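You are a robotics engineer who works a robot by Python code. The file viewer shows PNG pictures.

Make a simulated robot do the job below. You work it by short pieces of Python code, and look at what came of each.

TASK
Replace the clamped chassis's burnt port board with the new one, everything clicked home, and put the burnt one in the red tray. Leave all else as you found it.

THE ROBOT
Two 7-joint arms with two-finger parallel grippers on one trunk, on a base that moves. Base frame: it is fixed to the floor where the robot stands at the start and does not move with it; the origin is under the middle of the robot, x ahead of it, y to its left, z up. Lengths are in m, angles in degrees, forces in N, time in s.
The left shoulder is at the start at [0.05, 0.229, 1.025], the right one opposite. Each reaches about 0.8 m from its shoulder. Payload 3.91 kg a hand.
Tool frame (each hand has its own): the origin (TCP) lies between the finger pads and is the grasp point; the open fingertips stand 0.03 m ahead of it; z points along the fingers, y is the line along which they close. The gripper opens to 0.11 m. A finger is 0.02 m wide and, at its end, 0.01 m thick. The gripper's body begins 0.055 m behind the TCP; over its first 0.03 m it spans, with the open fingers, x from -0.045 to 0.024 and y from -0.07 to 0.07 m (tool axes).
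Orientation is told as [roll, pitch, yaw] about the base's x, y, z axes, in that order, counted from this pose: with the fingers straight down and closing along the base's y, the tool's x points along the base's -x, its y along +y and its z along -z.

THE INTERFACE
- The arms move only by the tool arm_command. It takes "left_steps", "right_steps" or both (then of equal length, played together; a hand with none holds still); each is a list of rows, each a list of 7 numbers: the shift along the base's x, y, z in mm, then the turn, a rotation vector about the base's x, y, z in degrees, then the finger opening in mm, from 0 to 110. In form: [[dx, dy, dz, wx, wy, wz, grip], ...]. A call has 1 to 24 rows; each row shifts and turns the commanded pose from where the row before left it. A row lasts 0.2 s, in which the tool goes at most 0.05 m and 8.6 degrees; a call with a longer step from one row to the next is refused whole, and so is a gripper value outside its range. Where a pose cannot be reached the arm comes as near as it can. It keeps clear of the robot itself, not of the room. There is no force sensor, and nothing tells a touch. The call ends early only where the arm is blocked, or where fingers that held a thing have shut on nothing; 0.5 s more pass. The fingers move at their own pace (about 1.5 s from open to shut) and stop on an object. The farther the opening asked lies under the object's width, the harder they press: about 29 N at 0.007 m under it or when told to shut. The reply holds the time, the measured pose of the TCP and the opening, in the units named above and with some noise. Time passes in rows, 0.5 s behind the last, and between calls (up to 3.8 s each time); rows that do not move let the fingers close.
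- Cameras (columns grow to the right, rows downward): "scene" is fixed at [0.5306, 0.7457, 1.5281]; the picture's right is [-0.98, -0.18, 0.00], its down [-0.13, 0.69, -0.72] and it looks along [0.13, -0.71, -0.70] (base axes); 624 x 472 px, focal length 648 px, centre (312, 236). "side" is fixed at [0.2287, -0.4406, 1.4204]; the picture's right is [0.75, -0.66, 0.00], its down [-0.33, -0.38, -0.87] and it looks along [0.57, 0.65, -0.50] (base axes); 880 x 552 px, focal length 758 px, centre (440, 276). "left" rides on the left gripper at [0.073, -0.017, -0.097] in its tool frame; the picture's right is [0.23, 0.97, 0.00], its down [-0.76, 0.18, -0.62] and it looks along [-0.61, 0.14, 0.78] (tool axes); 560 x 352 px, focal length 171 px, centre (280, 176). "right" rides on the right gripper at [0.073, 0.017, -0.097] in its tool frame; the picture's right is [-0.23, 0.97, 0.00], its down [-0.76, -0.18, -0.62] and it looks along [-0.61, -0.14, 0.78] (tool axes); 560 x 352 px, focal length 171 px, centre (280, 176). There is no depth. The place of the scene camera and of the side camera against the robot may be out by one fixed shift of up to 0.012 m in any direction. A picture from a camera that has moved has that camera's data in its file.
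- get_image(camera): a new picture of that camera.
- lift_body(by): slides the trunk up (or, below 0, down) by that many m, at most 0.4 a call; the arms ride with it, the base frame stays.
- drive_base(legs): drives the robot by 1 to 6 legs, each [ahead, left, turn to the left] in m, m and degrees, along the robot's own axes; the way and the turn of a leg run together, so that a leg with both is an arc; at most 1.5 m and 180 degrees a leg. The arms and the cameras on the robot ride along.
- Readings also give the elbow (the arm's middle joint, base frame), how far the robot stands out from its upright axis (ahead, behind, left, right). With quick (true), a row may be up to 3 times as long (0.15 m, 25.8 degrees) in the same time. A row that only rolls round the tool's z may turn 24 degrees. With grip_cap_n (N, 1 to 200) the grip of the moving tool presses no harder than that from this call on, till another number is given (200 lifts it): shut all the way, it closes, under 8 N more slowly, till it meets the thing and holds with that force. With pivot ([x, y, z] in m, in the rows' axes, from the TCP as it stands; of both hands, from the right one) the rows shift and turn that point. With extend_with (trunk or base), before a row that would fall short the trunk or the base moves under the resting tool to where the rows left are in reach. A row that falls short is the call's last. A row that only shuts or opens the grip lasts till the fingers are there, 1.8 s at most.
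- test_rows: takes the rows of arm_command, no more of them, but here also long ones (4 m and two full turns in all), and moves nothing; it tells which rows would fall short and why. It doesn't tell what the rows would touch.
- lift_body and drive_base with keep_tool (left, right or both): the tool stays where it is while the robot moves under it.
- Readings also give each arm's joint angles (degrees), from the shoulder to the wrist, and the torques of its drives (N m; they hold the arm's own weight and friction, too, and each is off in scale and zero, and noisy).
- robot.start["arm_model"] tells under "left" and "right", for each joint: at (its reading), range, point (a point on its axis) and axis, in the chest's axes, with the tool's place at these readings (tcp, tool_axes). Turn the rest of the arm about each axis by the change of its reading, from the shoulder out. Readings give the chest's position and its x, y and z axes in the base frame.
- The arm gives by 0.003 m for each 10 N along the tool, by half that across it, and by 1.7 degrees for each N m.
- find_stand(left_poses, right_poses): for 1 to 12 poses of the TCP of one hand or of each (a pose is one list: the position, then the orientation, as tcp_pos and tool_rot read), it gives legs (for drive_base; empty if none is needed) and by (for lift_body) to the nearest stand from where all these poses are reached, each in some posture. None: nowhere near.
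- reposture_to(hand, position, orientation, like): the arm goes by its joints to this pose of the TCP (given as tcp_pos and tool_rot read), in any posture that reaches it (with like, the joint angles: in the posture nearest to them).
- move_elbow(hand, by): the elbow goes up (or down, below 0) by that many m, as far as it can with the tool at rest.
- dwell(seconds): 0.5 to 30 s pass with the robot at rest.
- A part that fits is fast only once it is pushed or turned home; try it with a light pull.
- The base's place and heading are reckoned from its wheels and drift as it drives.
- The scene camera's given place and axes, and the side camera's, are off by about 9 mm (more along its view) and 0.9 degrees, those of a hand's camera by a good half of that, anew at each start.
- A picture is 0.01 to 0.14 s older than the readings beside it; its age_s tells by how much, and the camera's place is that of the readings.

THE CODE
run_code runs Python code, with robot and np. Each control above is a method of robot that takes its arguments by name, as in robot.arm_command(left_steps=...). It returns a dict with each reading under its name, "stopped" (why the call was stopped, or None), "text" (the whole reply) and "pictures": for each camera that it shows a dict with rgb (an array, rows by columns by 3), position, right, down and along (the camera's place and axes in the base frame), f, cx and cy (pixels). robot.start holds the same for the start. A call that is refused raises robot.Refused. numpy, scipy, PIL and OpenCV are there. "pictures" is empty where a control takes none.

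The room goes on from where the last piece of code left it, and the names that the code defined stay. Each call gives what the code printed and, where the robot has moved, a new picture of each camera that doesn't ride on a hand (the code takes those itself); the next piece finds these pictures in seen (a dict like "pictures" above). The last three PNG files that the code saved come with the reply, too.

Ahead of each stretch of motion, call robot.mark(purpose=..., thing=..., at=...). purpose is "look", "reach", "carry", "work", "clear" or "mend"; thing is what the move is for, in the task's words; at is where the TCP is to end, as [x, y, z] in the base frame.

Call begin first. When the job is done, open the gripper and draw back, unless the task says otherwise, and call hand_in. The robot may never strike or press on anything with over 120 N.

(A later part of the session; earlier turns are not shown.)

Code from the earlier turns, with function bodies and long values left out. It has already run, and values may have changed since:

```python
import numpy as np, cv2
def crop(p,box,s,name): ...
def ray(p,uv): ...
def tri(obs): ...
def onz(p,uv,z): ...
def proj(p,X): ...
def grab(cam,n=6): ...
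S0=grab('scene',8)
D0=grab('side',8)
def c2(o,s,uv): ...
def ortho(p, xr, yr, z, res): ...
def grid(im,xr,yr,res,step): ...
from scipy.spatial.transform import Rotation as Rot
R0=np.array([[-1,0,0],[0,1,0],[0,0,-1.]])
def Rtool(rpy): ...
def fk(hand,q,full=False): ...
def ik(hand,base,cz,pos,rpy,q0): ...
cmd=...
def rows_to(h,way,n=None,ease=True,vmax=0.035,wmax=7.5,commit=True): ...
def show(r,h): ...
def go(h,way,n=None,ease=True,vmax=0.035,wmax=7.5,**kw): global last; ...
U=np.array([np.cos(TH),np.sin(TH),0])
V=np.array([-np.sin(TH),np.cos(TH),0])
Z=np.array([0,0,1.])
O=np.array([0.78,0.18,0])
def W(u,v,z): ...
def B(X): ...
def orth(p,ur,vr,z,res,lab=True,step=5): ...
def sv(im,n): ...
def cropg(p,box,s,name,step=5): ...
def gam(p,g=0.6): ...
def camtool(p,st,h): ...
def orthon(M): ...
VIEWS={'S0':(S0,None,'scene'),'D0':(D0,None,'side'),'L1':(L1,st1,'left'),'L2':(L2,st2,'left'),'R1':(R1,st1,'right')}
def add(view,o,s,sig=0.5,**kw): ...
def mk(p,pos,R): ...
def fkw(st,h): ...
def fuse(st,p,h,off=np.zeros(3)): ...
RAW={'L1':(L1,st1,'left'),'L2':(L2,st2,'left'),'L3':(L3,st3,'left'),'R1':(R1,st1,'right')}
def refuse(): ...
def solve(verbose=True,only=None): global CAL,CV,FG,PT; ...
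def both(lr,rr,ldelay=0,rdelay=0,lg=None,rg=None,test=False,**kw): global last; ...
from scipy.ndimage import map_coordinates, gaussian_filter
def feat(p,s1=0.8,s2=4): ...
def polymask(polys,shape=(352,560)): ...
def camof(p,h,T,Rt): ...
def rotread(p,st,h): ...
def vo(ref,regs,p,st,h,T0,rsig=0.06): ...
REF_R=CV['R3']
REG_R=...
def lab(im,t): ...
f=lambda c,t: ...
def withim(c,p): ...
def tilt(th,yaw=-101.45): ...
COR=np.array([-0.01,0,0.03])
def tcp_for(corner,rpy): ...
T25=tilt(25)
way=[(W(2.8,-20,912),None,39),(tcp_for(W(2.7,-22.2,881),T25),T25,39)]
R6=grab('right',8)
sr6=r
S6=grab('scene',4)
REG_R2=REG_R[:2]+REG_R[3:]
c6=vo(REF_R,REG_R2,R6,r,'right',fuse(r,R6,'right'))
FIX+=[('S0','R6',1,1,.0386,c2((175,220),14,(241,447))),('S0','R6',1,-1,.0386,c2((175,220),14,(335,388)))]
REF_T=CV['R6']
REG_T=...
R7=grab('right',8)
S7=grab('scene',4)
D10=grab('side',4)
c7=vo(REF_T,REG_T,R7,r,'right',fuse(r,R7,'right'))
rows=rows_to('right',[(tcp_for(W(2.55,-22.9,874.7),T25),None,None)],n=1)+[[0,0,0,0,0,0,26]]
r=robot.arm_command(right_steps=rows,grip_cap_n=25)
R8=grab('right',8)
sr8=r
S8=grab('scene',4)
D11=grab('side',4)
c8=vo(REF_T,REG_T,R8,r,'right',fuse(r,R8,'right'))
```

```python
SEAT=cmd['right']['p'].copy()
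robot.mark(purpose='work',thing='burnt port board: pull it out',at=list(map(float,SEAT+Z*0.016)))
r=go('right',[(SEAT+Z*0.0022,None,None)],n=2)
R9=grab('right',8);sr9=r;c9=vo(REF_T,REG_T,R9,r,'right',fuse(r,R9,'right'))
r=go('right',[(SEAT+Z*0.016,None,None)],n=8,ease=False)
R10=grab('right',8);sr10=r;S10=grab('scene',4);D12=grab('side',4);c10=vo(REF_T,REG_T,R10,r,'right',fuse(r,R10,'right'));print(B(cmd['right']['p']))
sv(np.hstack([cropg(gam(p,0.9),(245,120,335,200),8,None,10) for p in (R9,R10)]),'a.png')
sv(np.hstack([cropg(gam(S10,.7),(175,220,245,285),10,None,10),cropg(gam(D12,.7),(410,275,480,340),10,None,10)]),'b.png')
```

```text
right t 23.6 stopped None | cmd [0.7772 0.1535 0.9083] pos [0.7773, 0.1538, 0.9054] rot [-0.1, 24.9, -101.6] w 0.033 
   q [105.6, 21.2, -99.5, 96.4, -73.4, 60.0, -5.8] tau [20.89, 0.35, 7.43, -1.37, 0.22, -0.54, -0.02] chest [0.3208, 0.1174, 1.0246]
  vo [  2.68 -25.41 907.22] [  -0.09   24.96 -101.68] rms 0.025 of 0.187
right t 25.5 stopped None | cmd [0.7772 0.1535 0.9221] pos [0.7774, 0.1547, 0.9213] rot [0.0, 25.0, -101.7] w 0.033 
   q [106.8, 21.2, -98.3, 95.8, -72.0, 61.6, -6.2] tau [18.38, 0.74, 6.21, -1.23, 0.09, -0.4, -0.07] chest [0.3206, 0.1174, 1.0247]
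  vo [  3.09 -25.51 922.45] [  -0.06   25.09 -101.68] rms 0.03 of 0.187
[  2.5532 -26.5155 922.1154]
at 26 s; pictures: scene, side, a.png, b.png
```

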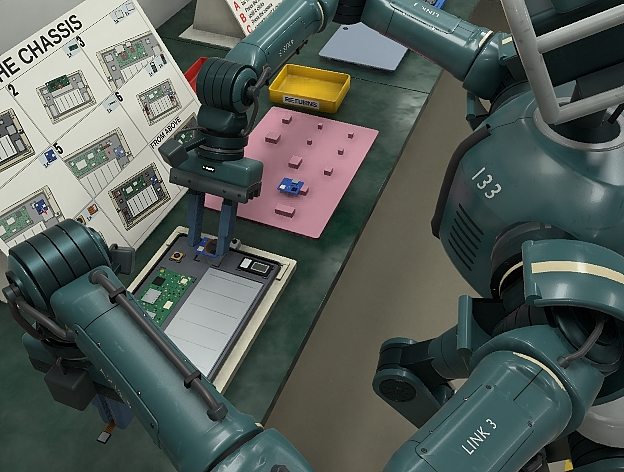

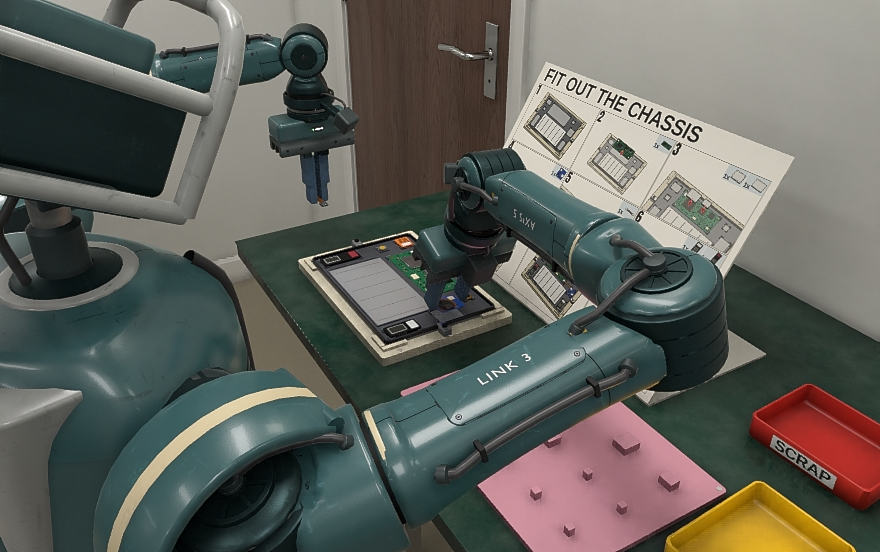

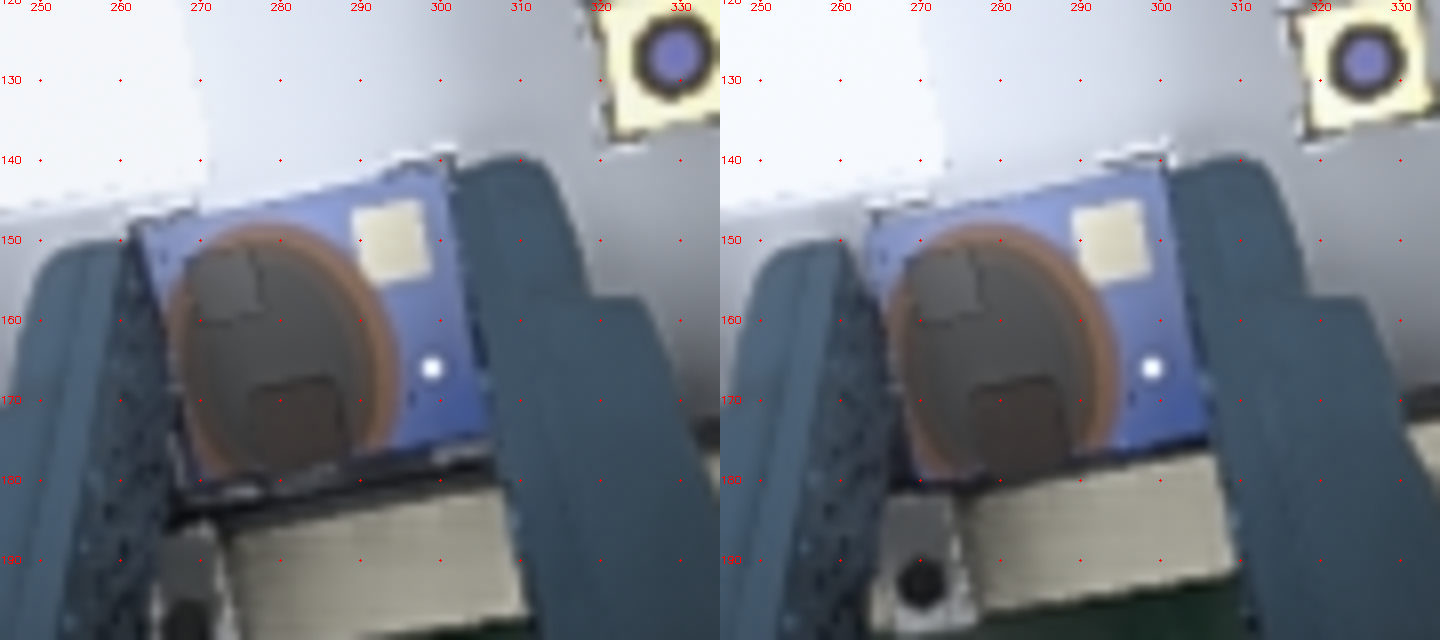

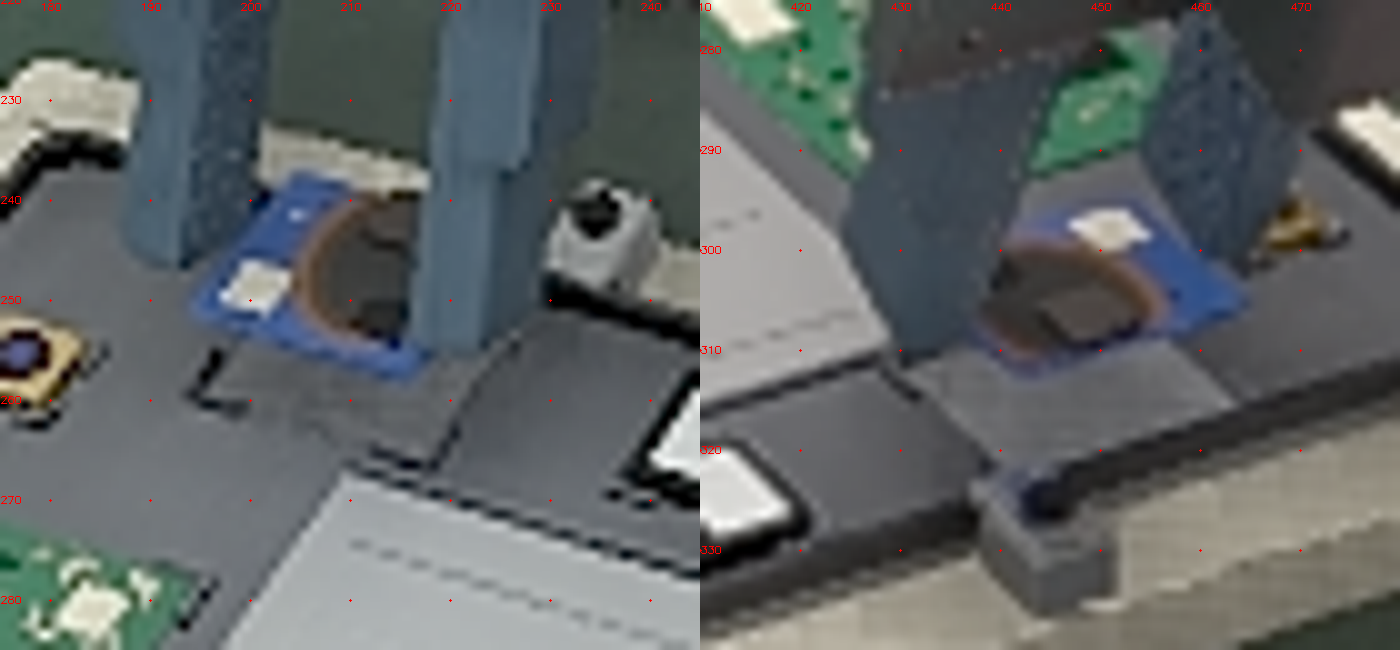

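```python
cs,cd=CV['S0'],CV['D0']
print('card br',B(tri([(cs,(228,145)),(cd,(649,404))])[0]))
for a,b in[((195,202),(544,340)),((318,238),(401,392)),((273,107),(726,489))]: print('mat',B(tri([(cs,a),(cd,b)])[0]))
sv(np.hstack([orth(c,(-60,300),(-560,-240),887,0.5,step=40) for c in(cs,cd)]),'a.png')
sv(np.hstack([cropg(S0,(170,45,260,125),8,None,10),cropg(D0,(740,370,880,530),4,None,10)]),'b.png')
```

```text
card br [ 111.8991 -270.6685  862.6105]
mat [  85.3816 -116.2572  865.7837]
mat [-116.4766 -116.8139  865.3628]
mat [  87.5022 -402.0159  864.205 ]
at 26 s; pictures: a.png, b.png
```

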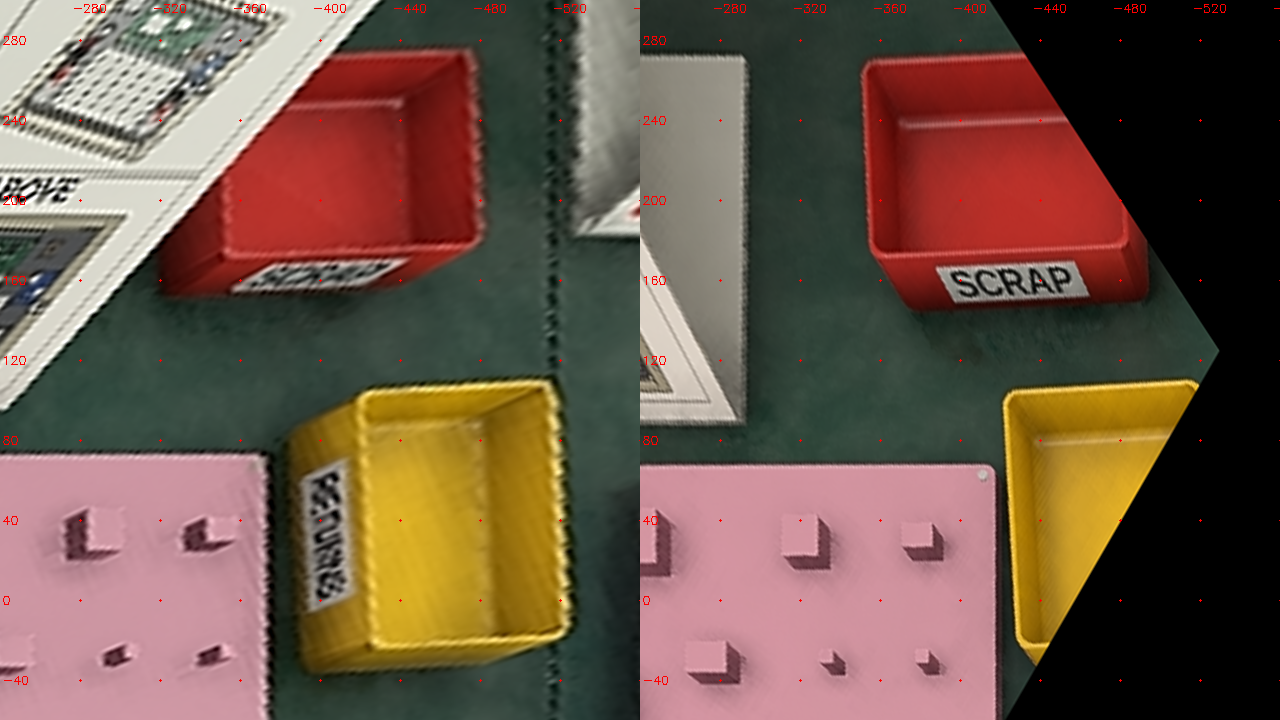

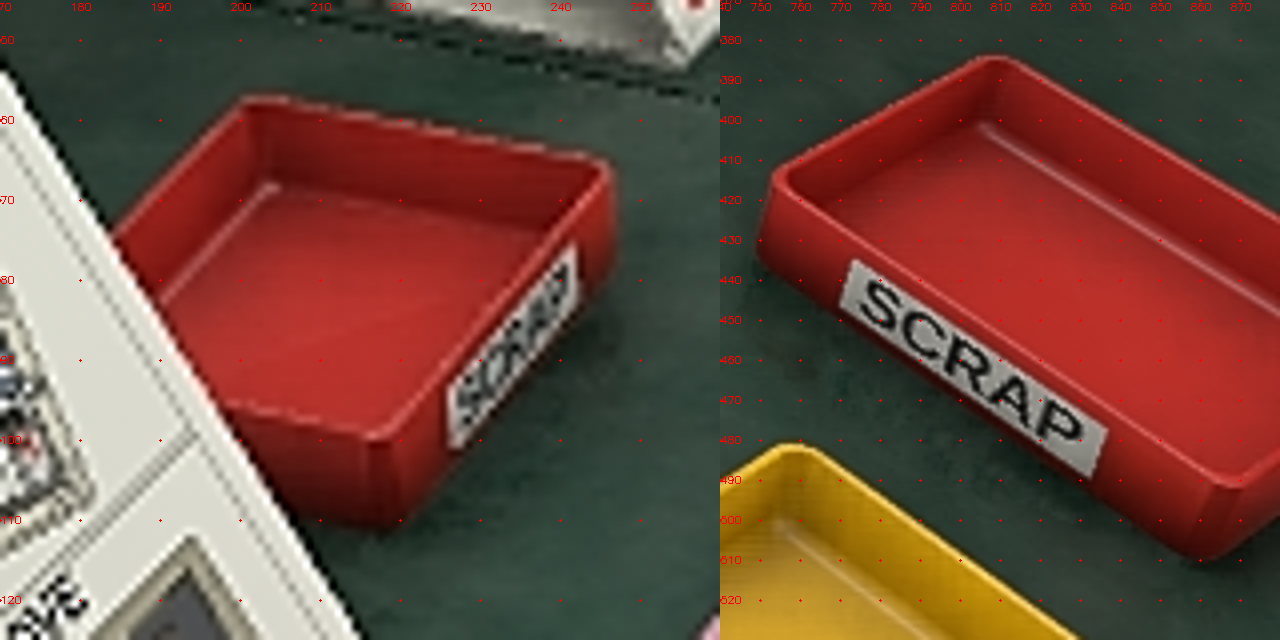

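```python
from scipy.interpolate import PchipInterpolator
def curve(h,pts_,k=24):
    Ps=np.vstack([cmd[h]['p']]+[np.array(p) for p in pts_]);s=np.r_[0,np.cumsum(np.linalg.norm(np.diff(Ps,axis=0),axis=1))]
    return list(PchipInterpolator(s,Ps)(np.linspace(0,s[-1],k+1)[1:]))
way=[(p,None,None) for p in curve('right',[tcp_for(W(*c),T25) for c in[(3,-45,915),(12,-130,932),(50,-295,932),(130,-383,930),(212,-402,905)]])]
t=robot.test_rows(right_steps=rows_to('right',way,vmax=0.04,commit=False))['text'];print(t)
if 'every row' in t:
    robot.mark(purpose='carry',thing='burnt port board to the red tray',at=list(map(float,tcp_for(W(212,-402,865),T25))))
    r=go('right',way,vmax=0.04)
    R11=grab('right',6);sr11=r;S11=grab('scene',6);D13=grab('side',6);print(B(fkw(r,'right')[0]),B(fuse(r,R11,'right')),B(cmd['right']['p']))
    cropg(R11,(160,60,400,240),5,'a.png',10)
    sv(np.hstack([cropg(gam(S11,.7),(175,220,245,285),10,None,10),cropg(gam(D13,.7),(410,275,480,340),10,None,10)]),'b.png')
```

```text
every row is in reach
right t 28.9 stopped None | cmd [ 0.9069 -0.2597  0.9364] pos [0.9076, -0.2602, 0.9352] rot [-0.1, 25.1, -101.6] w 0.033 
   q [101.7, 46.6, -96.1, 47.6, -61.3, 91.4, -75.7] tau [19.73, -1.16, 4.61, 0.06, 0.49, -0.22, 0.04] chest [0.3214, 0.118, 1.0243]
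[ 211.7298 -405.3073  935.8827] [ 212.8953 -404.7354  935.8101] [ 212.0032 -405.6155  936.4154]
at 29 s; pictures: scene, side, a.png, b.png
```

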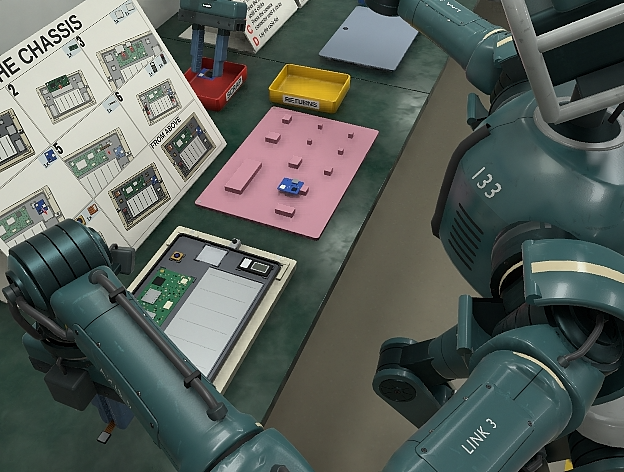

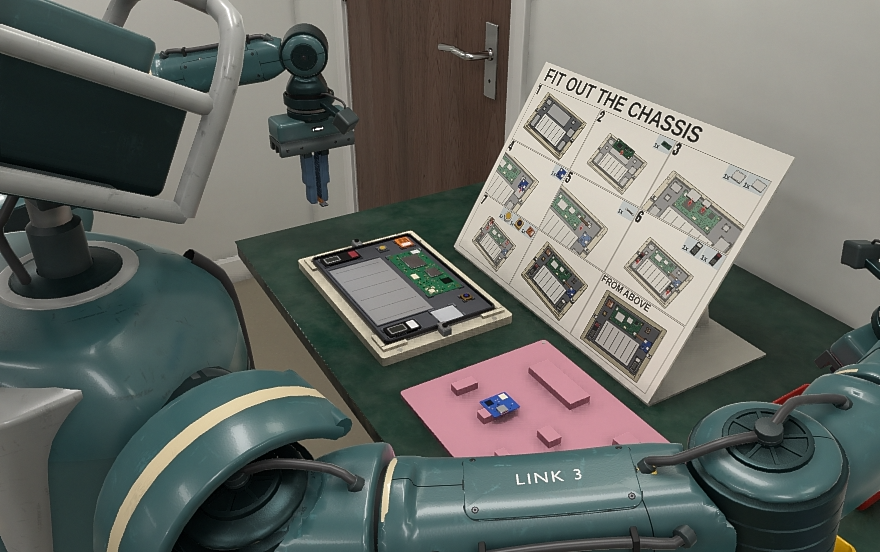

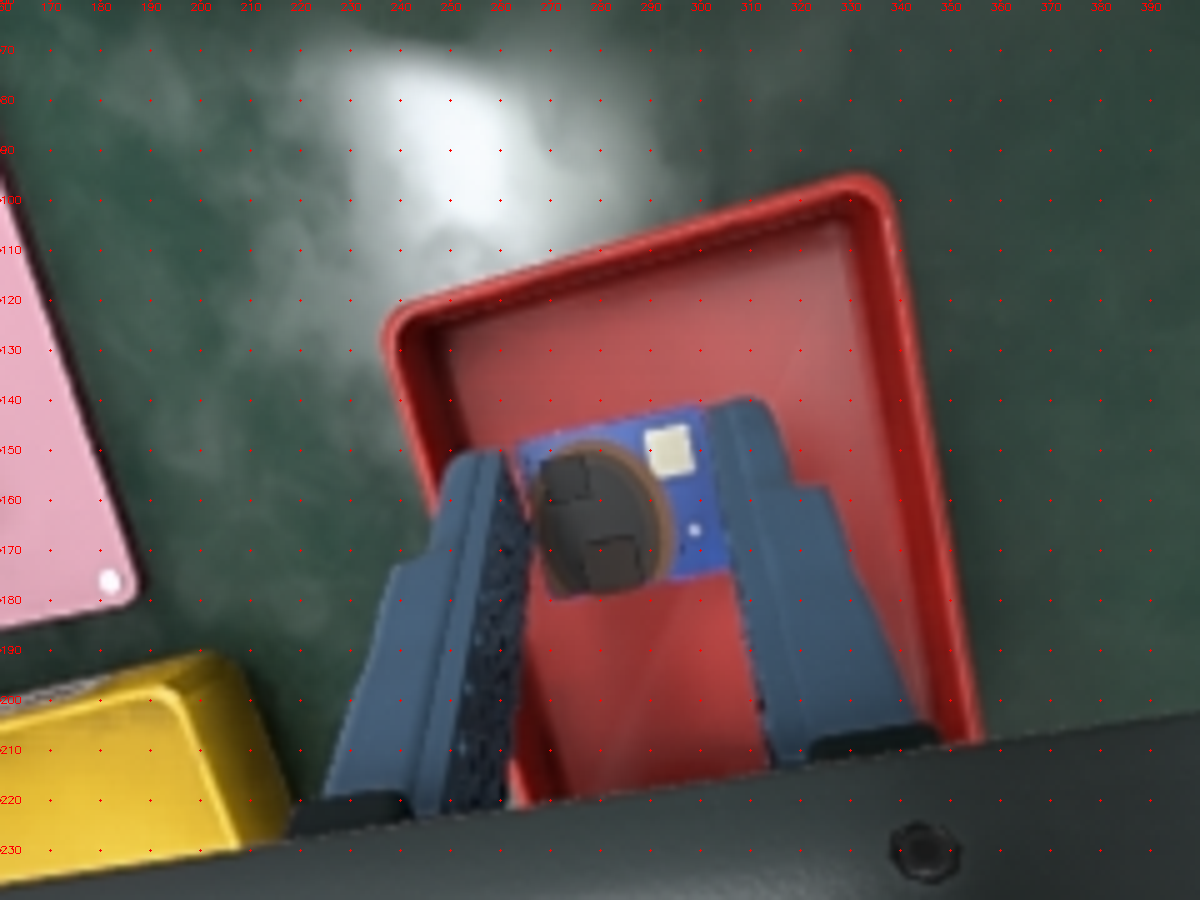

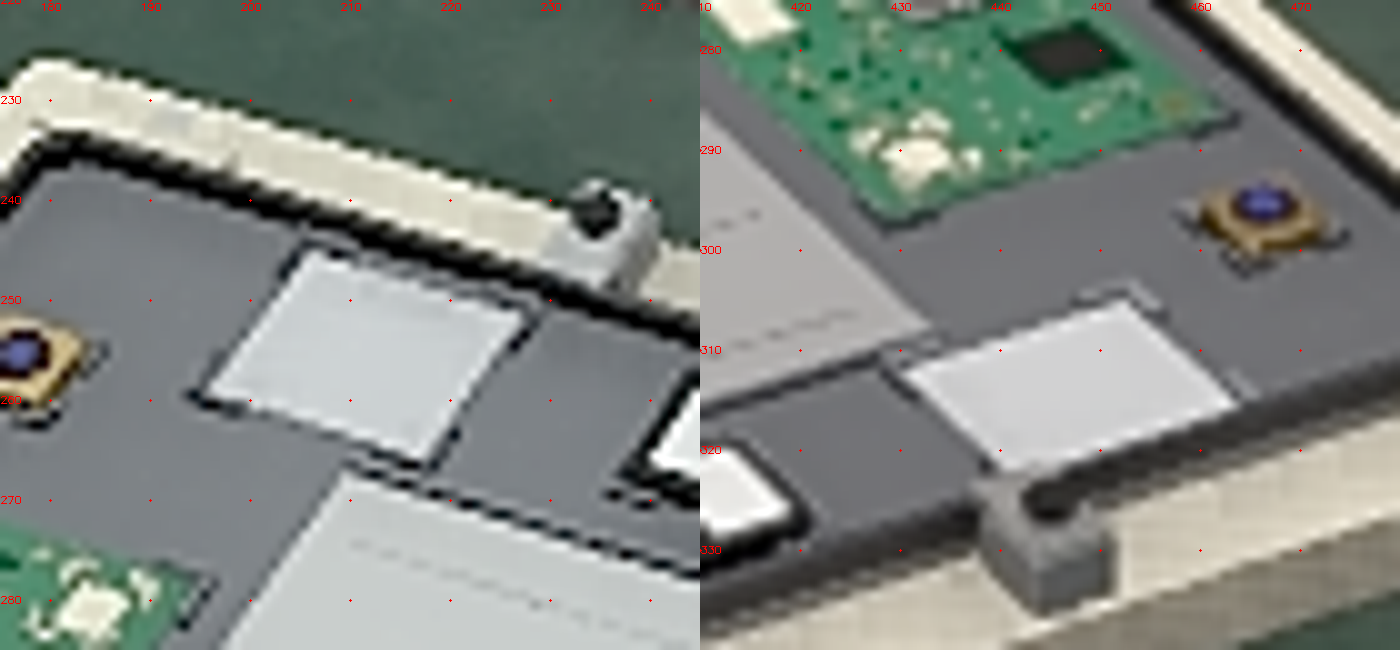

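```python
def posest(r,p,h): return 0.5*fuse(r,p,h)+0.5*(fkw(r,h)[0]+np.array(r['chest position'])-[0.32,0.118,1.025])
c11=camof(R11,'right',posest(sr11,R11,'right'),rotread(R11,sr11,'right'))
X,e=tri([(c11,(327.6,103.5)),(cd,(805,401))]);print(B(X),e)
X2,e=tri([(c11,(181.8,176)),(cd,(720.5,489.5))]);print('stud',B(X2),e)
X3,e=tri([(c11,(238.5,123)),(cd,(754,414)),(cs,(217.5,99.5))]);print('rim',B(X3),e)
zf=float(np.clip(B(X)[2],862.5,866))
r=go('right',[(tcp_for(W(215,-402,zf),T25),None,None)],n=6)
R12=grab('right',6);sr12=r;print(zf,B(fkw(r,'right')[0]),B(fuse(r,R12,'right')),B(cmd['right']['p']))
cropg(R12,(160,60,400,240),4,'a.png',10)
```

```text
[ 264.2094 -354.8509  865.9079] [np.float64(0.0008300980941912872), np.float64(0.0008300980941913891)]
stud [  81.6917 -399.241   865.7466] [np.float64(0.0012429150373503425), np.float64(0.0012429150373503485)]
rim [ 174.2625 -355.7642  886.2457] [np.float64(0.00042108105912895376), np.float64(0.0008324514593418932), np.float64(0.0006037162244027598)]
right t 30.4 stopped None | cmd [ 0.9098 -0.2603  0.8973] pos [0.9096, -0.2591, 0.8968] rot [0.0, 25.1, -101.6] w 0.033 
   q [97.5, 47.4, -96.0, 49.1, -61.5, 87.2, -76.8] tau [19.31, -1.4, 4.71, -0.1, 0.6, -0.21, -0.04] chest [0.3214, 0.1179, 1.0243]
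865.9078673600894 [ 213.6838 -404.3505  896.9799] [ 215.5294 -404.7208  896.4966] [ 215.0032 -405.6155  897.3233]
at 30 s; pictures: scene, side, a.png
```

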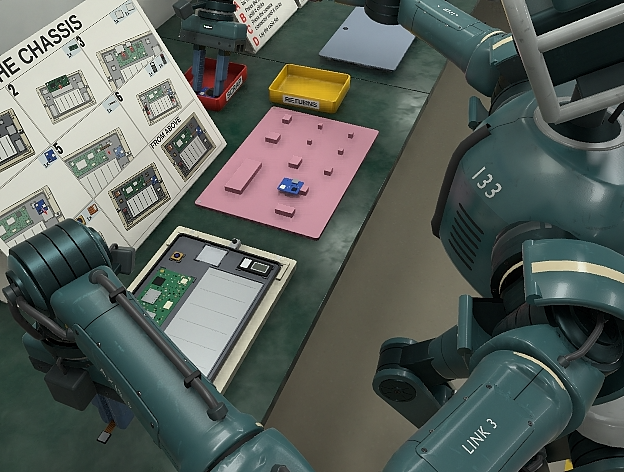

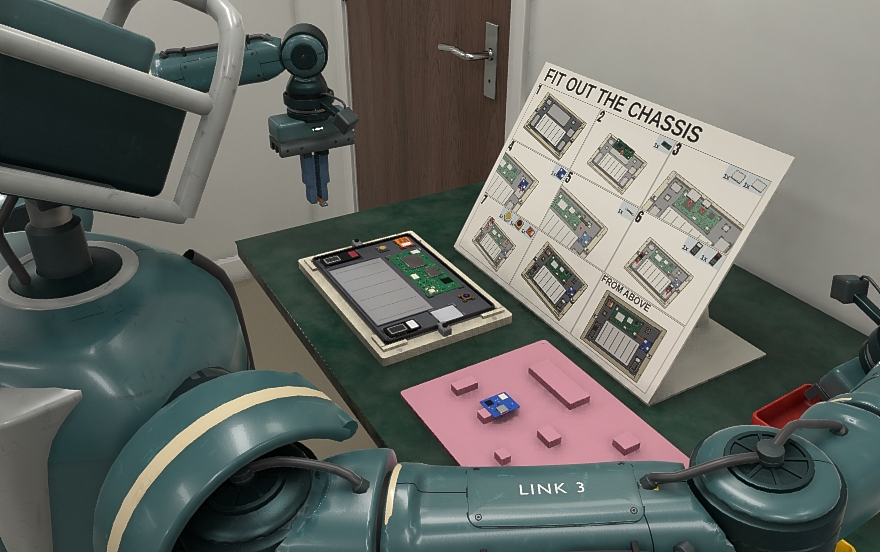

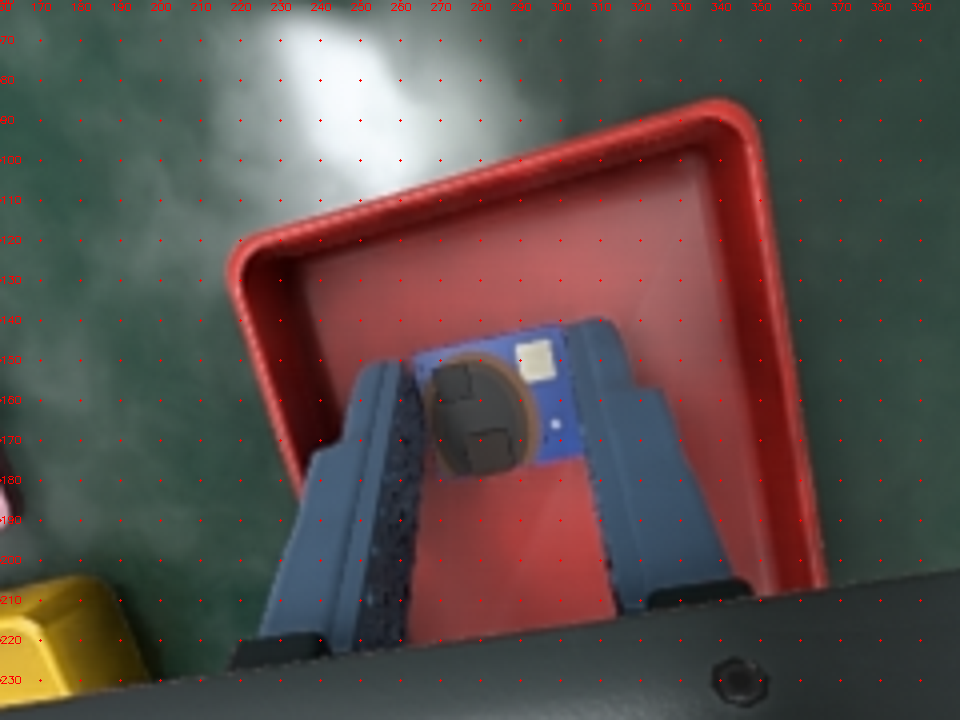

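```python
rows=rows_to('right',[(tcp_for(W(215,-402,864),T25),None,None)],n=2)+[[0,0,0,0,0,0,41]];cmd['right']['g']=41
r=robot.arm_command(right_steps=rows);show(r,'right');print(B(fkw(r,'right')[0]))
TN=tilt(25,-100.3)
ps=curve('right',[tcp_for(W(*c),T25) for c in[(214,-404,895),(190,-400,920),(120,-378,930),(30,-290,925),(-38.1,-203.2,900)]])
way=[(p,tilt(25,-101.45+1.15*(i+1)/len(ps)),None) for i,p in enumerate(ps)]
t=robot.test_rows(right_steps=rows_to('right',way,vmax=0.04,commit=False))['text'];print(t)
if 'every row' in t:
    robot.mark(purpose='reach',thing='new port board',at=list(map(float,tcp_for(W(-38.1,-202,873),TN))))
    r=go('right',way,vmax=0.04)
    R13=grab('right',8);sr13=r;S13=grab('scene',6);D14=grab('side',6);print(B(fkw(r,'right')[0]),B(fuse(r,R13,'right')),B(cmd['right']['p']))
    cropg(R13,(160,60,400,240),5,'a.png',10)
    sv(np.hstack([cropg(gam(S13,.8),(255,140,335,220),9,None,10),cropg(gam(S13,.8),(175,45,255,125),9,None,10)]),'b.png')
```

```text
right t 31.3 stopped None | cmd [ 0.9098 -0.2603  0.8954] pos [0.9092, -0.259, 0.8954] rot [0.0, 25.1, -101.6] w 0.0413 
   q [97.3, 47.4, -96.0, 49.1, -61.5, 87.0, -76.9] tau [19.04, -1.16, 4.42, -0.17, 0.5, -0.1, -0.01] chest [0.3213, 0.118, 1.0243]
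[ 213.8891 -404.3046  895.1621]
every row is in reach
right t 34.3 stopped None | cmd [ 0.7014 -0.0151  0.9314] pos [0.7013, -0.015, 0.9303] rot [0.2, 25.1, -100.2] w 0.0411 
   q [109.3, 56.8, -96.2, 123.3, -69.8, 68.2, -14.6] tau [12.65, -1.0, 5.48, -1.22, 0.23, -0.43, -0.1] chest [0.3214, 0.1179, 1.024]
[ -39.8849 -206.1644  930.9318] [ -38.2917 -206.3209  930.72  ] [ -38.0968 -206.8155  931.4154]
at 34 s; pictures: scene, side, a.png, b.png
```

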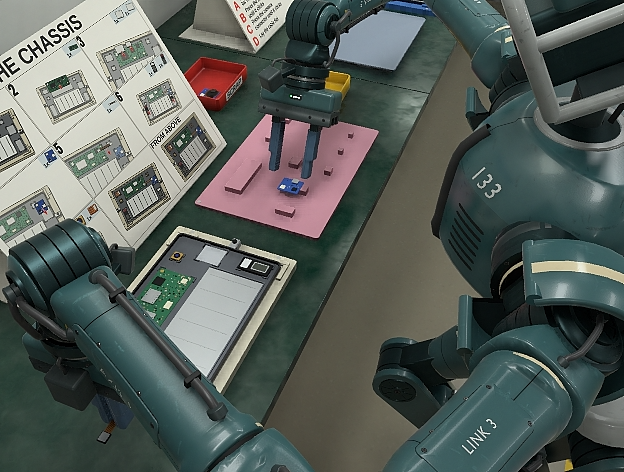

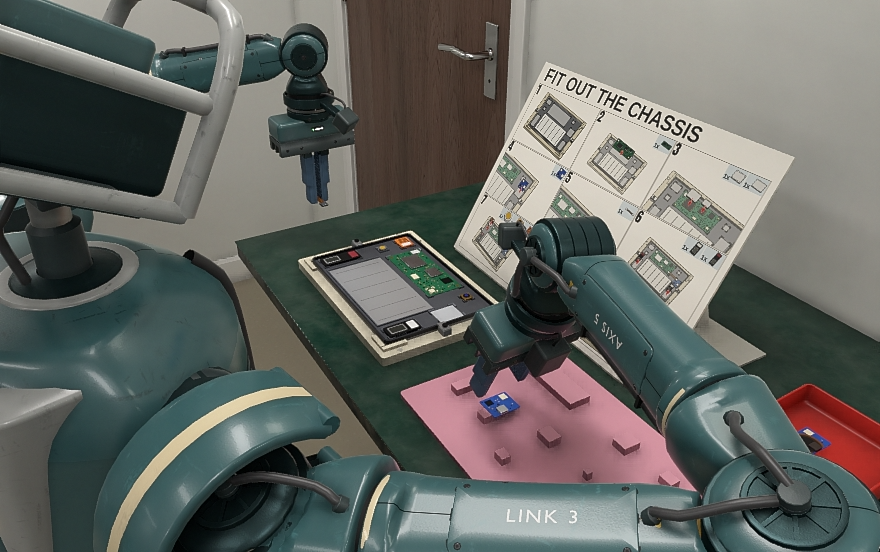

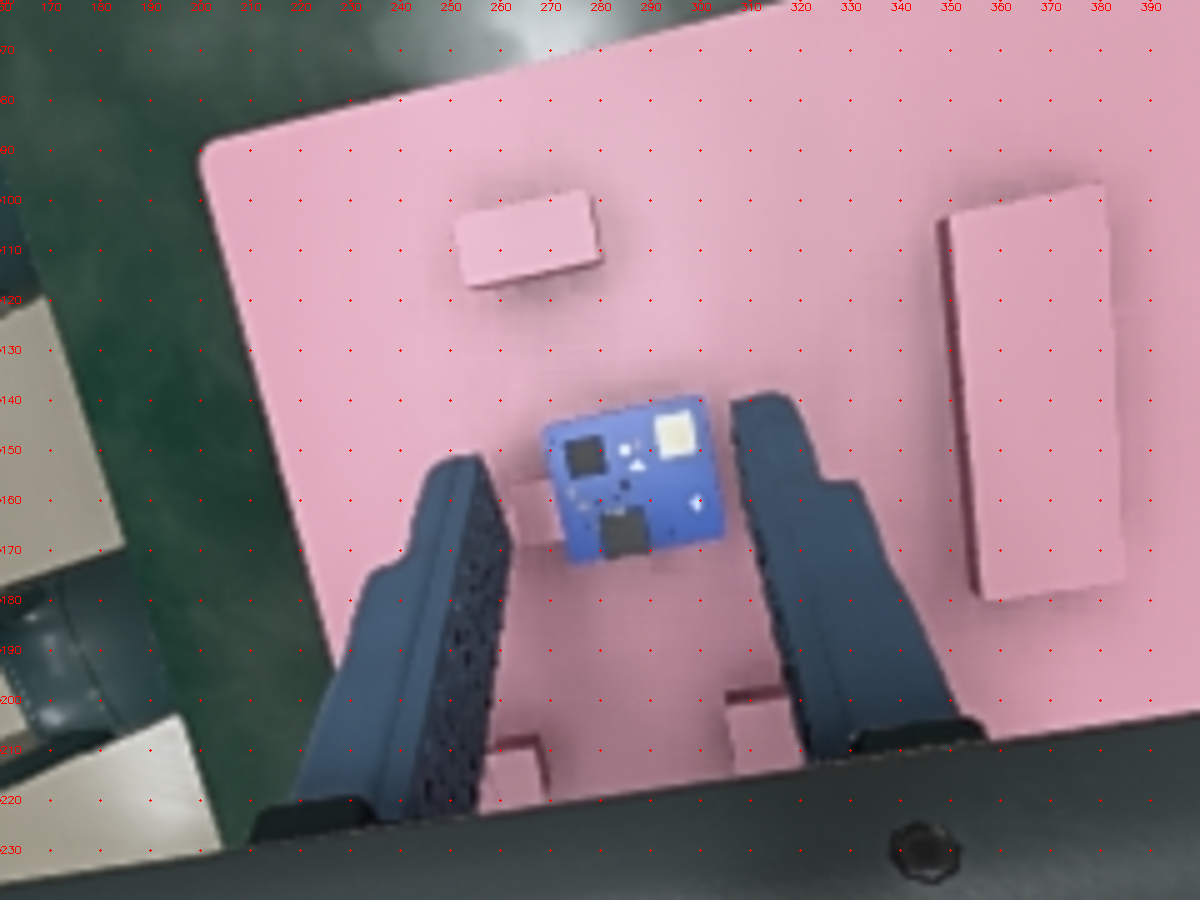

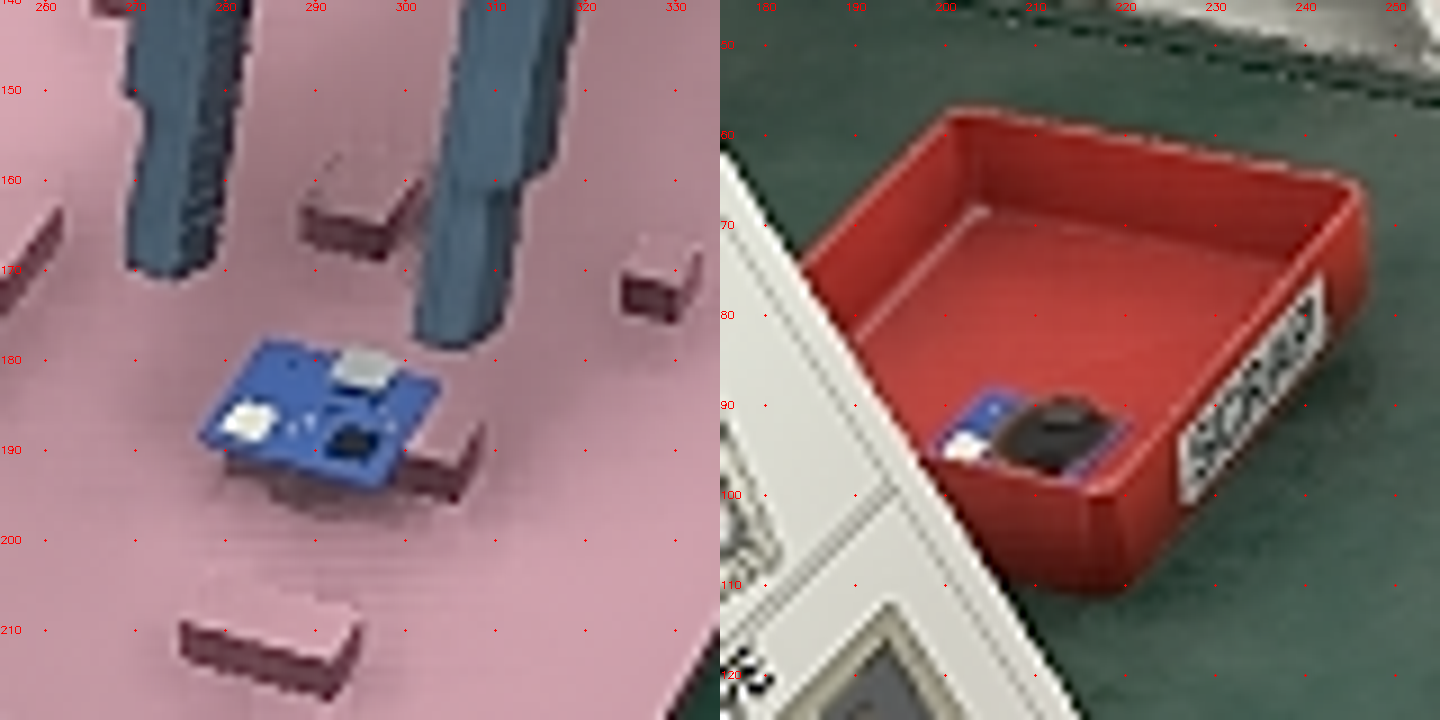

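```python
add('R13',(160,60),5,nconn=(675,434),nusb=(625,533),nchip=(586,456),n1=(726,536),n2=(570,566),n3=(541,425),n4=(705,393),p1=(468,286),p2=(601,258),q1=(947,217),q2=(982,600))
add('S0',(255,160),14,p1=(562,678));add('D0',(440,350),7,p1=(121,281),p2=(266,226),q1=(623,121),q2=(912,378))
RAW['R13']=(R13,sr13,'right')
def refuse():
    for h in('left','right'):
        ks=[k for k in RAW if RAW[k][2]==h]
        fk2=lambda st:fkw(st,h)[0]+np.array(st['chest position'])*[0,0,1]-[0,0,1.025]
        off=np.mean([fuse(RAW[k][1],RAW[k][0],h)-fk2(RAW[k][1]) for k in ks],0)
        for k in ks:
            p,st,_=RAW[k];a=fuse(st,p,h);b=fk2(st)+off
            e=Rot.from_matrix(rotread(p,st,h)@R0.T).as_euler('xyz',degrees=True)
            print(k,B(a).round(1),B(b).round(1),e.round(2))
            VIEWS[k]=(p,{h+'_tcp_pos':0.5*a+0.5*b,h+'_tool_rot':e},h)
OLD=dict(CAL=CAL,CV=CV,PT=PT)
refuse();solve(only=['nconn','nchip','n1','n2','n3','n4','p1','p2','q1','q2','bsock','bchip'])
NEW=dict(CAL=CAL,CV=CV,PT=PT)
sv(orth(CV['R13'],(-72,-12),(-225,-175),874.6,0.07),'a.png')
```

```text
L1 [ -62.1  161.2 1041.8] [ -61.6  161.7 1040.1] [ 0.    0.1  -0.01]
L2 [  7.5  20.2 973.6] [  7.6  19.3 975. ] [ 0.21  0.04 78.6 ]
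L3 [ 13.6  12.2 934.9] [ 13.1  12.4 935.1] [ 0.29 -0.01 78.51]
L4 [ 12.6  13.2 905. ] [ 12.6  13.3 905.1] [ 0.21 -0.04 78.59]
R1 [ -88.  -193.9 1077.8] [ -87.5 -193.6 1077.6] [0.03 0.08 0.01]
R2 [  2.6 -18.9 965.5] [  3.  -19.1 966. ] [  -0.18    0.18 -101.6 ]
R3 [  2.7 -17.7 912.8] [  2.7 -18.1 913. ] [   0.07   -0.28 -101.6 ]
R6 [  3.2 -23.9 912.2] [  2.8 -23.8 912.3] [   0.07   25.1  -101.6 ]
R13 [ -38.3 -206.3  930.7] [ -38.7 -206.1  930.3] [   0.2    25.03 -100.19]
cal [-7.21 -0.69  9.45 -0.13 -0.24 -0.12  4.35 -2.26 -0.8  -0.05 -0.08 -0.22 -0.41  0.86 -0.14] 
sd  [0.46 0.37 0.52 0.13 0.18 0.11 0.49 0.41 0.54 0.13 0.17 0.11 0.1  0.12 0.3 ]
S0 [-6.14 -0.27 -2.55  0.35  0.1   0.5 ] 
D0 [ 3.38  0.68 -8.87 -0.41  0.34 -0.42] 
L1 [ 0.13  0.03  0.03  0.01 -0.02  0.01] [ -61.73  161.52 1040.99]
L2 [-0.01  0.1   0.1   0.01  0.    0.03] [  7.55  19.85 974.4 ]
R1 [ 0.03 -0.04  0.06  0.01 -0.01 -0.01] [ -87.7  -193.78 1077.76]
L3 [-0.06  0.16 -0.19  0.01 -0.   -0.04] [ 13.29  12.44 934.83]
L4 [ 0.46  0.32  0.31  0.   -0.    0.02] [ 12.99  13.65 905.33]
R2 [-0.14  0.09 -0.22 -0.01  0.01 -0.02] [  2.6  -18.93 965.52]
R3 [-0.09 -0.24 -0.23 -0.01  0.    0.02] [  2.64 -18.18 912.65]
R6 [-0.19 -0.47  0.09 -0.01  0.01  0.01] [  2.89 -24.34 912.35]
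R13 [-0.07 -0.    0.07  0.    0.    0.  ] [ -38.57 -206.22  930.58]
rms 0.38878254781089805 []
fing [-0.2 -0.   0.2 -0.5 -0.1  0.4 -0.  -0.6  0.4 -0.4  0.1 -0.6  0.1 -0.5 -0.2 -0.1  0.2 -0.9  0.5 -0.1 -0.1 -1.7  0.3 -2.  -0.4  0.9  0.3  1.2 -1.3  0.1 -0.9
  0.6  0.8 -0.2 -0.9  0.2 -0.6 -0.5  0.3  0.4  1.1 -0.8 -0.8 -0.3  0.4 -1.6 -1.2 -0.4  0.4 -1.3 -1.   0.  -0.3  0. ]
bchip [ -6.62 -12.28 877.09] [0.33 0.31 0.75]
bsock [ 12.54 -10.91 877.25] [0.31 0.37 0.7 ]
n1 [ -20.85 -213.33  874.66] [0.52 0.5  1.05]
n2 [ -54.39 -214.17  874.99] [0.5  0.5  1.02]
n3 [ -54.75 -184.33  874.98] [0.49 0.48 0.98]
n4 [ -21.   -183.68  874.92] [0.51 0.47 1.01]
nchip [ -46.81 -191.76  875.96] [0.49 0.47 1.  ]
nconn [ -27.9  -190.49  875.55] [0.5  0.47 1.01]
p1 [ -64.35 -154.27  873.53] [0.49 0.51 0.94]
p2 [ -36.9  -154.24  873.76] [0.55 0.58 1.19]
q1 [  29.17 -159.8   873.2 ] [0.79 0.56 1.4 ]
q2 [  29.41 -235.79  873.6 ] [0.7  0.64 1.21]
at 34 s; pictures: a.png
```

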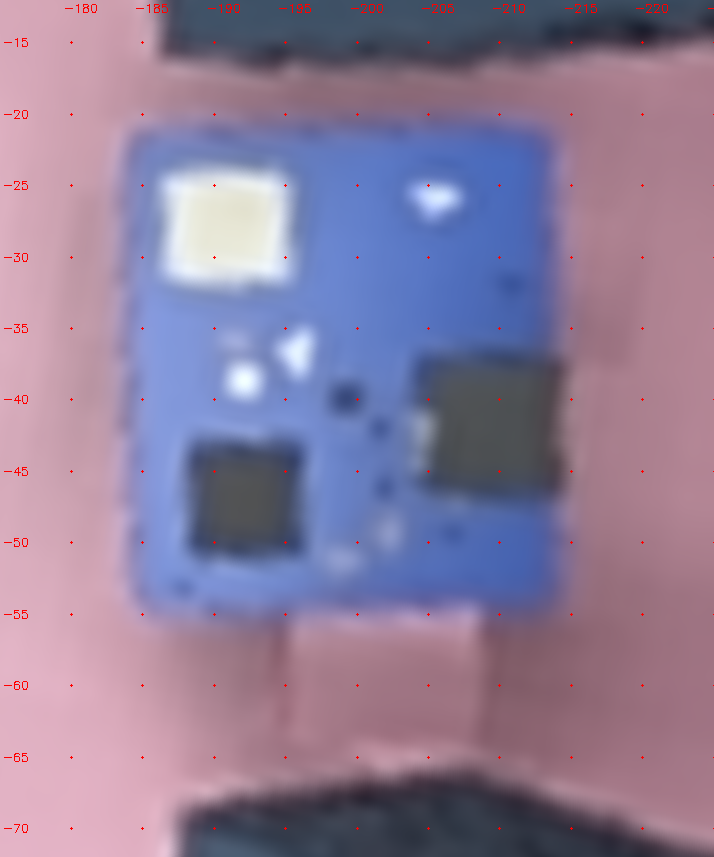

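```python
REF_T=CV['R6'];REF_L=CV['L4'];REF_R=CV['R3']
c8=vo(REF_T,REG_T,R8,sr8,'right',fuse(sr8,R8,'right'));print('corner',B(c8['T']+c8['Rt']@COR))
c10=vo(REF_T,REG_T,R10,sr10,'right',fuse(sr10,R10,'right'))
def sample(c,X,img):
    uv=proj(c,X)-.5;return map_coordinates(img,[uv[...,1],uv[...,0]],order=3,mode='nearest')
def edge(c,z,cen,nrm,half,ts,img,w=2.2):
    nrm=np.array(nrm,float);tg=np.array([-nrm[1],nrm[0]]);ds=np.arange(-w,w,0.05);out=[]
    for t in ts:
        P_=np.array(cen)+tg*t+np.outer(half+ds,nrm)
        X=O+P_[:,:1]*U/1000+P_[:,1:]*V/1000+Z*z/1000
        f=sample(c,X,img);a,b=f[:10].mean(),f[-10:].mean()
        out.append(half-w+0.05*np.sum((f-b)/(a-b)))
    out=np.array(out);k,m=np.polyfit(ts,out,1)
    return m,-np.degrees(k),np.std(out-m-k*np.array(ts))
def rect(c,z,cen,sides='all'):
    im=np.asarray(c['rgb']).astype(float);img=im[...,2]-im[...,0]
    res={}
    for nm,n,h,ts in[('+v',(0,1),15,np.arange(-14,14.1,.5)),('-v',(0,-1),15,np.r_[np.arange(-15,-11,.5),np.arange(3,15,.5)]),('+u',(1,0),17,np.arange(-13,13.1,.5)),('-u',(-1,0),17,np.arange(-13,13.1,.5))]:
        if sides=='all' or nm in sides: res[nm]=np.round(edge(c,z,cen,n,h,ts,img,1.7),2)
    return res
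print('new',rect(CV['R13'],875.0,(-37.8,-198.9)))
print('burnt in hand',rect(withim(c8,R11),876.8,(2.7,-19),['+v']),rect(withim(c8,R12),876.8,(2.7,-19),['+v']))
sv(np.hstack([orth(withim(c8,R11),(-22,28),(-42,4),876.8,0.07),orth(c8,(-22,28),(-42,4),876.8,0.07)]),'a.png')
```

```text
vo [  2.73 -25.5  907.07] [  -0.02   25.04 -101.66] rms 0.026 of 0.187
corner [  2.731  -21.859  875.6526]
  vo [  3.16 -25.53 922.32] [  -0.06   25.09 -101.67] rms 0.03 of 0.187
new {'+v': array([15.05,  0.81,  0.04]), '-v': array([14.99,  0.33,  0.01]), '+u': array([17.03,  0.08,  0.03]), '-u': array([17.01,  0.46,  0.04])}
burnt in hand {'+v': array([15.11, -0.1 ,  0.11])} {'+v': array([15.13, -0.17,  0.13])}
at 34 s; pictures: a.png
```

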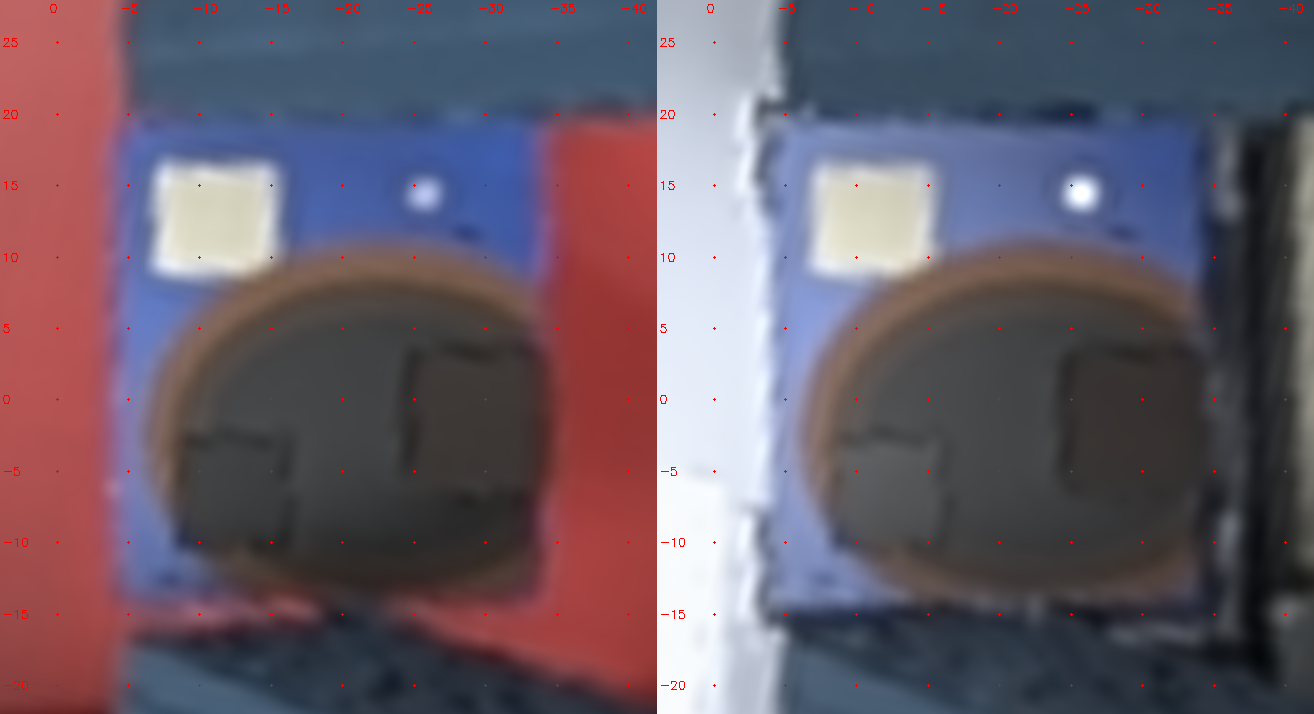

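```python
REF_N=CV['R13'];REG_N=[([(246,98),(282,92),(285,116),(250,122)],872),([(343,98),(386,92),(390,180),(351,186)],871),([(196,84),(240,72),(243,84),(210,95),(220,140),(208,142)],865.5)]
REG_NB=[([(272,146),(298,141),(302,166),(276,170)],875.5)]
TN=tilt(25,-101.1)+[-0.15,0,0]
r=go('right',[(tcp_for(W(-37.3,-202.4,877.5),TN),TN,None)],n=5)
R14=grab('right',8);sr14=r;c14=vo(REF_N,REG_N+REG_NB,R14,r,'right',fuse(r,R14,'right'));print('corner',B(c14['T']+c14['Rt']@COR),B(fkw(r,'right')[0]))
d=np.array([-37.8,-201.8])-B(c14['T']+c14['Rt']@COR)[:2];print(d);d=np.clip(d,-1,1)
NC=np.array([-37.3+d[0],-202.4+d[1],873.7])
r=go('right',[(tcp_for(W(*NC),TN),TN,None)],n=3)
R15=grab('right',8);sr15=r;c15=vo(c14,REG_N+REG_NB,R15,r,'right',fuse(r,R15,'right'));print('corner',B(c15['T']+c15['Rt']@COR),B(fkw(r,'right')[0]))
S15=grab('scene',6);D15=grab('side',6)
sv(np.hstack([cropg(gam(p,0.9),(245,120,335,200),8,None,10) for p in (R7,R15)]),'a.png')
sv(np.hstack([cropg(gam(S15,.8),(260,155,330,215),10,None,10),cropg(gam(D15,.8),(462,370,532,430),10,None,10)]),'b.png')
```

```text
right t 35.6 stopped None | cmd [ 0.7025 -0.0145  0.9089] pos [0.7013, -0.0136, 0.9085] rot [0.2, 25.2, -100.6] w 0.0411 
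   q [106.7, 56.9, -97.7, 124.1, -73.3, 65.7, -13.9] tau [12.63, -0.8, 5.28, -0.47, 0.01, -0.53, 0.01] chest [0.3214, 0.118, 1.024]
  vo [ -36.98 -205.19  907.91] [   0.15   25.24 -100.72] rms 0.018 of 0.112
corner [ -36.9568 -201.4437  876.5065] [ -38.357  -205.0501  908.5693]
[-0.8432 -0.3563]
right t 36.3 stopped None | cmd [ 0.7016 -0.0146  0.9051] pos [0.7019, -0.0138, 0.9066] rot [0.2, 25.2, -100.6] w 0.0411 
   q [106.4, 57.0, -97.9, 124.2, -73.6, 65.4, -13.9] tau [10.59, -1.0, 4.34, -0.48, -0.22, -0.28, -0.12] chest [0.3212, 0.118, 1.0241]
  vo [ -37.04 -205.23  906.2 ] [   0.23   25.2  -100.7 ] rms 0.013 of 0.09
corner [ -36.971  -201.5055  874.7983] [ -38.4459 -205.2956  905.9299]
at 36 s; pictures: scene, side, a.png, b.png
```

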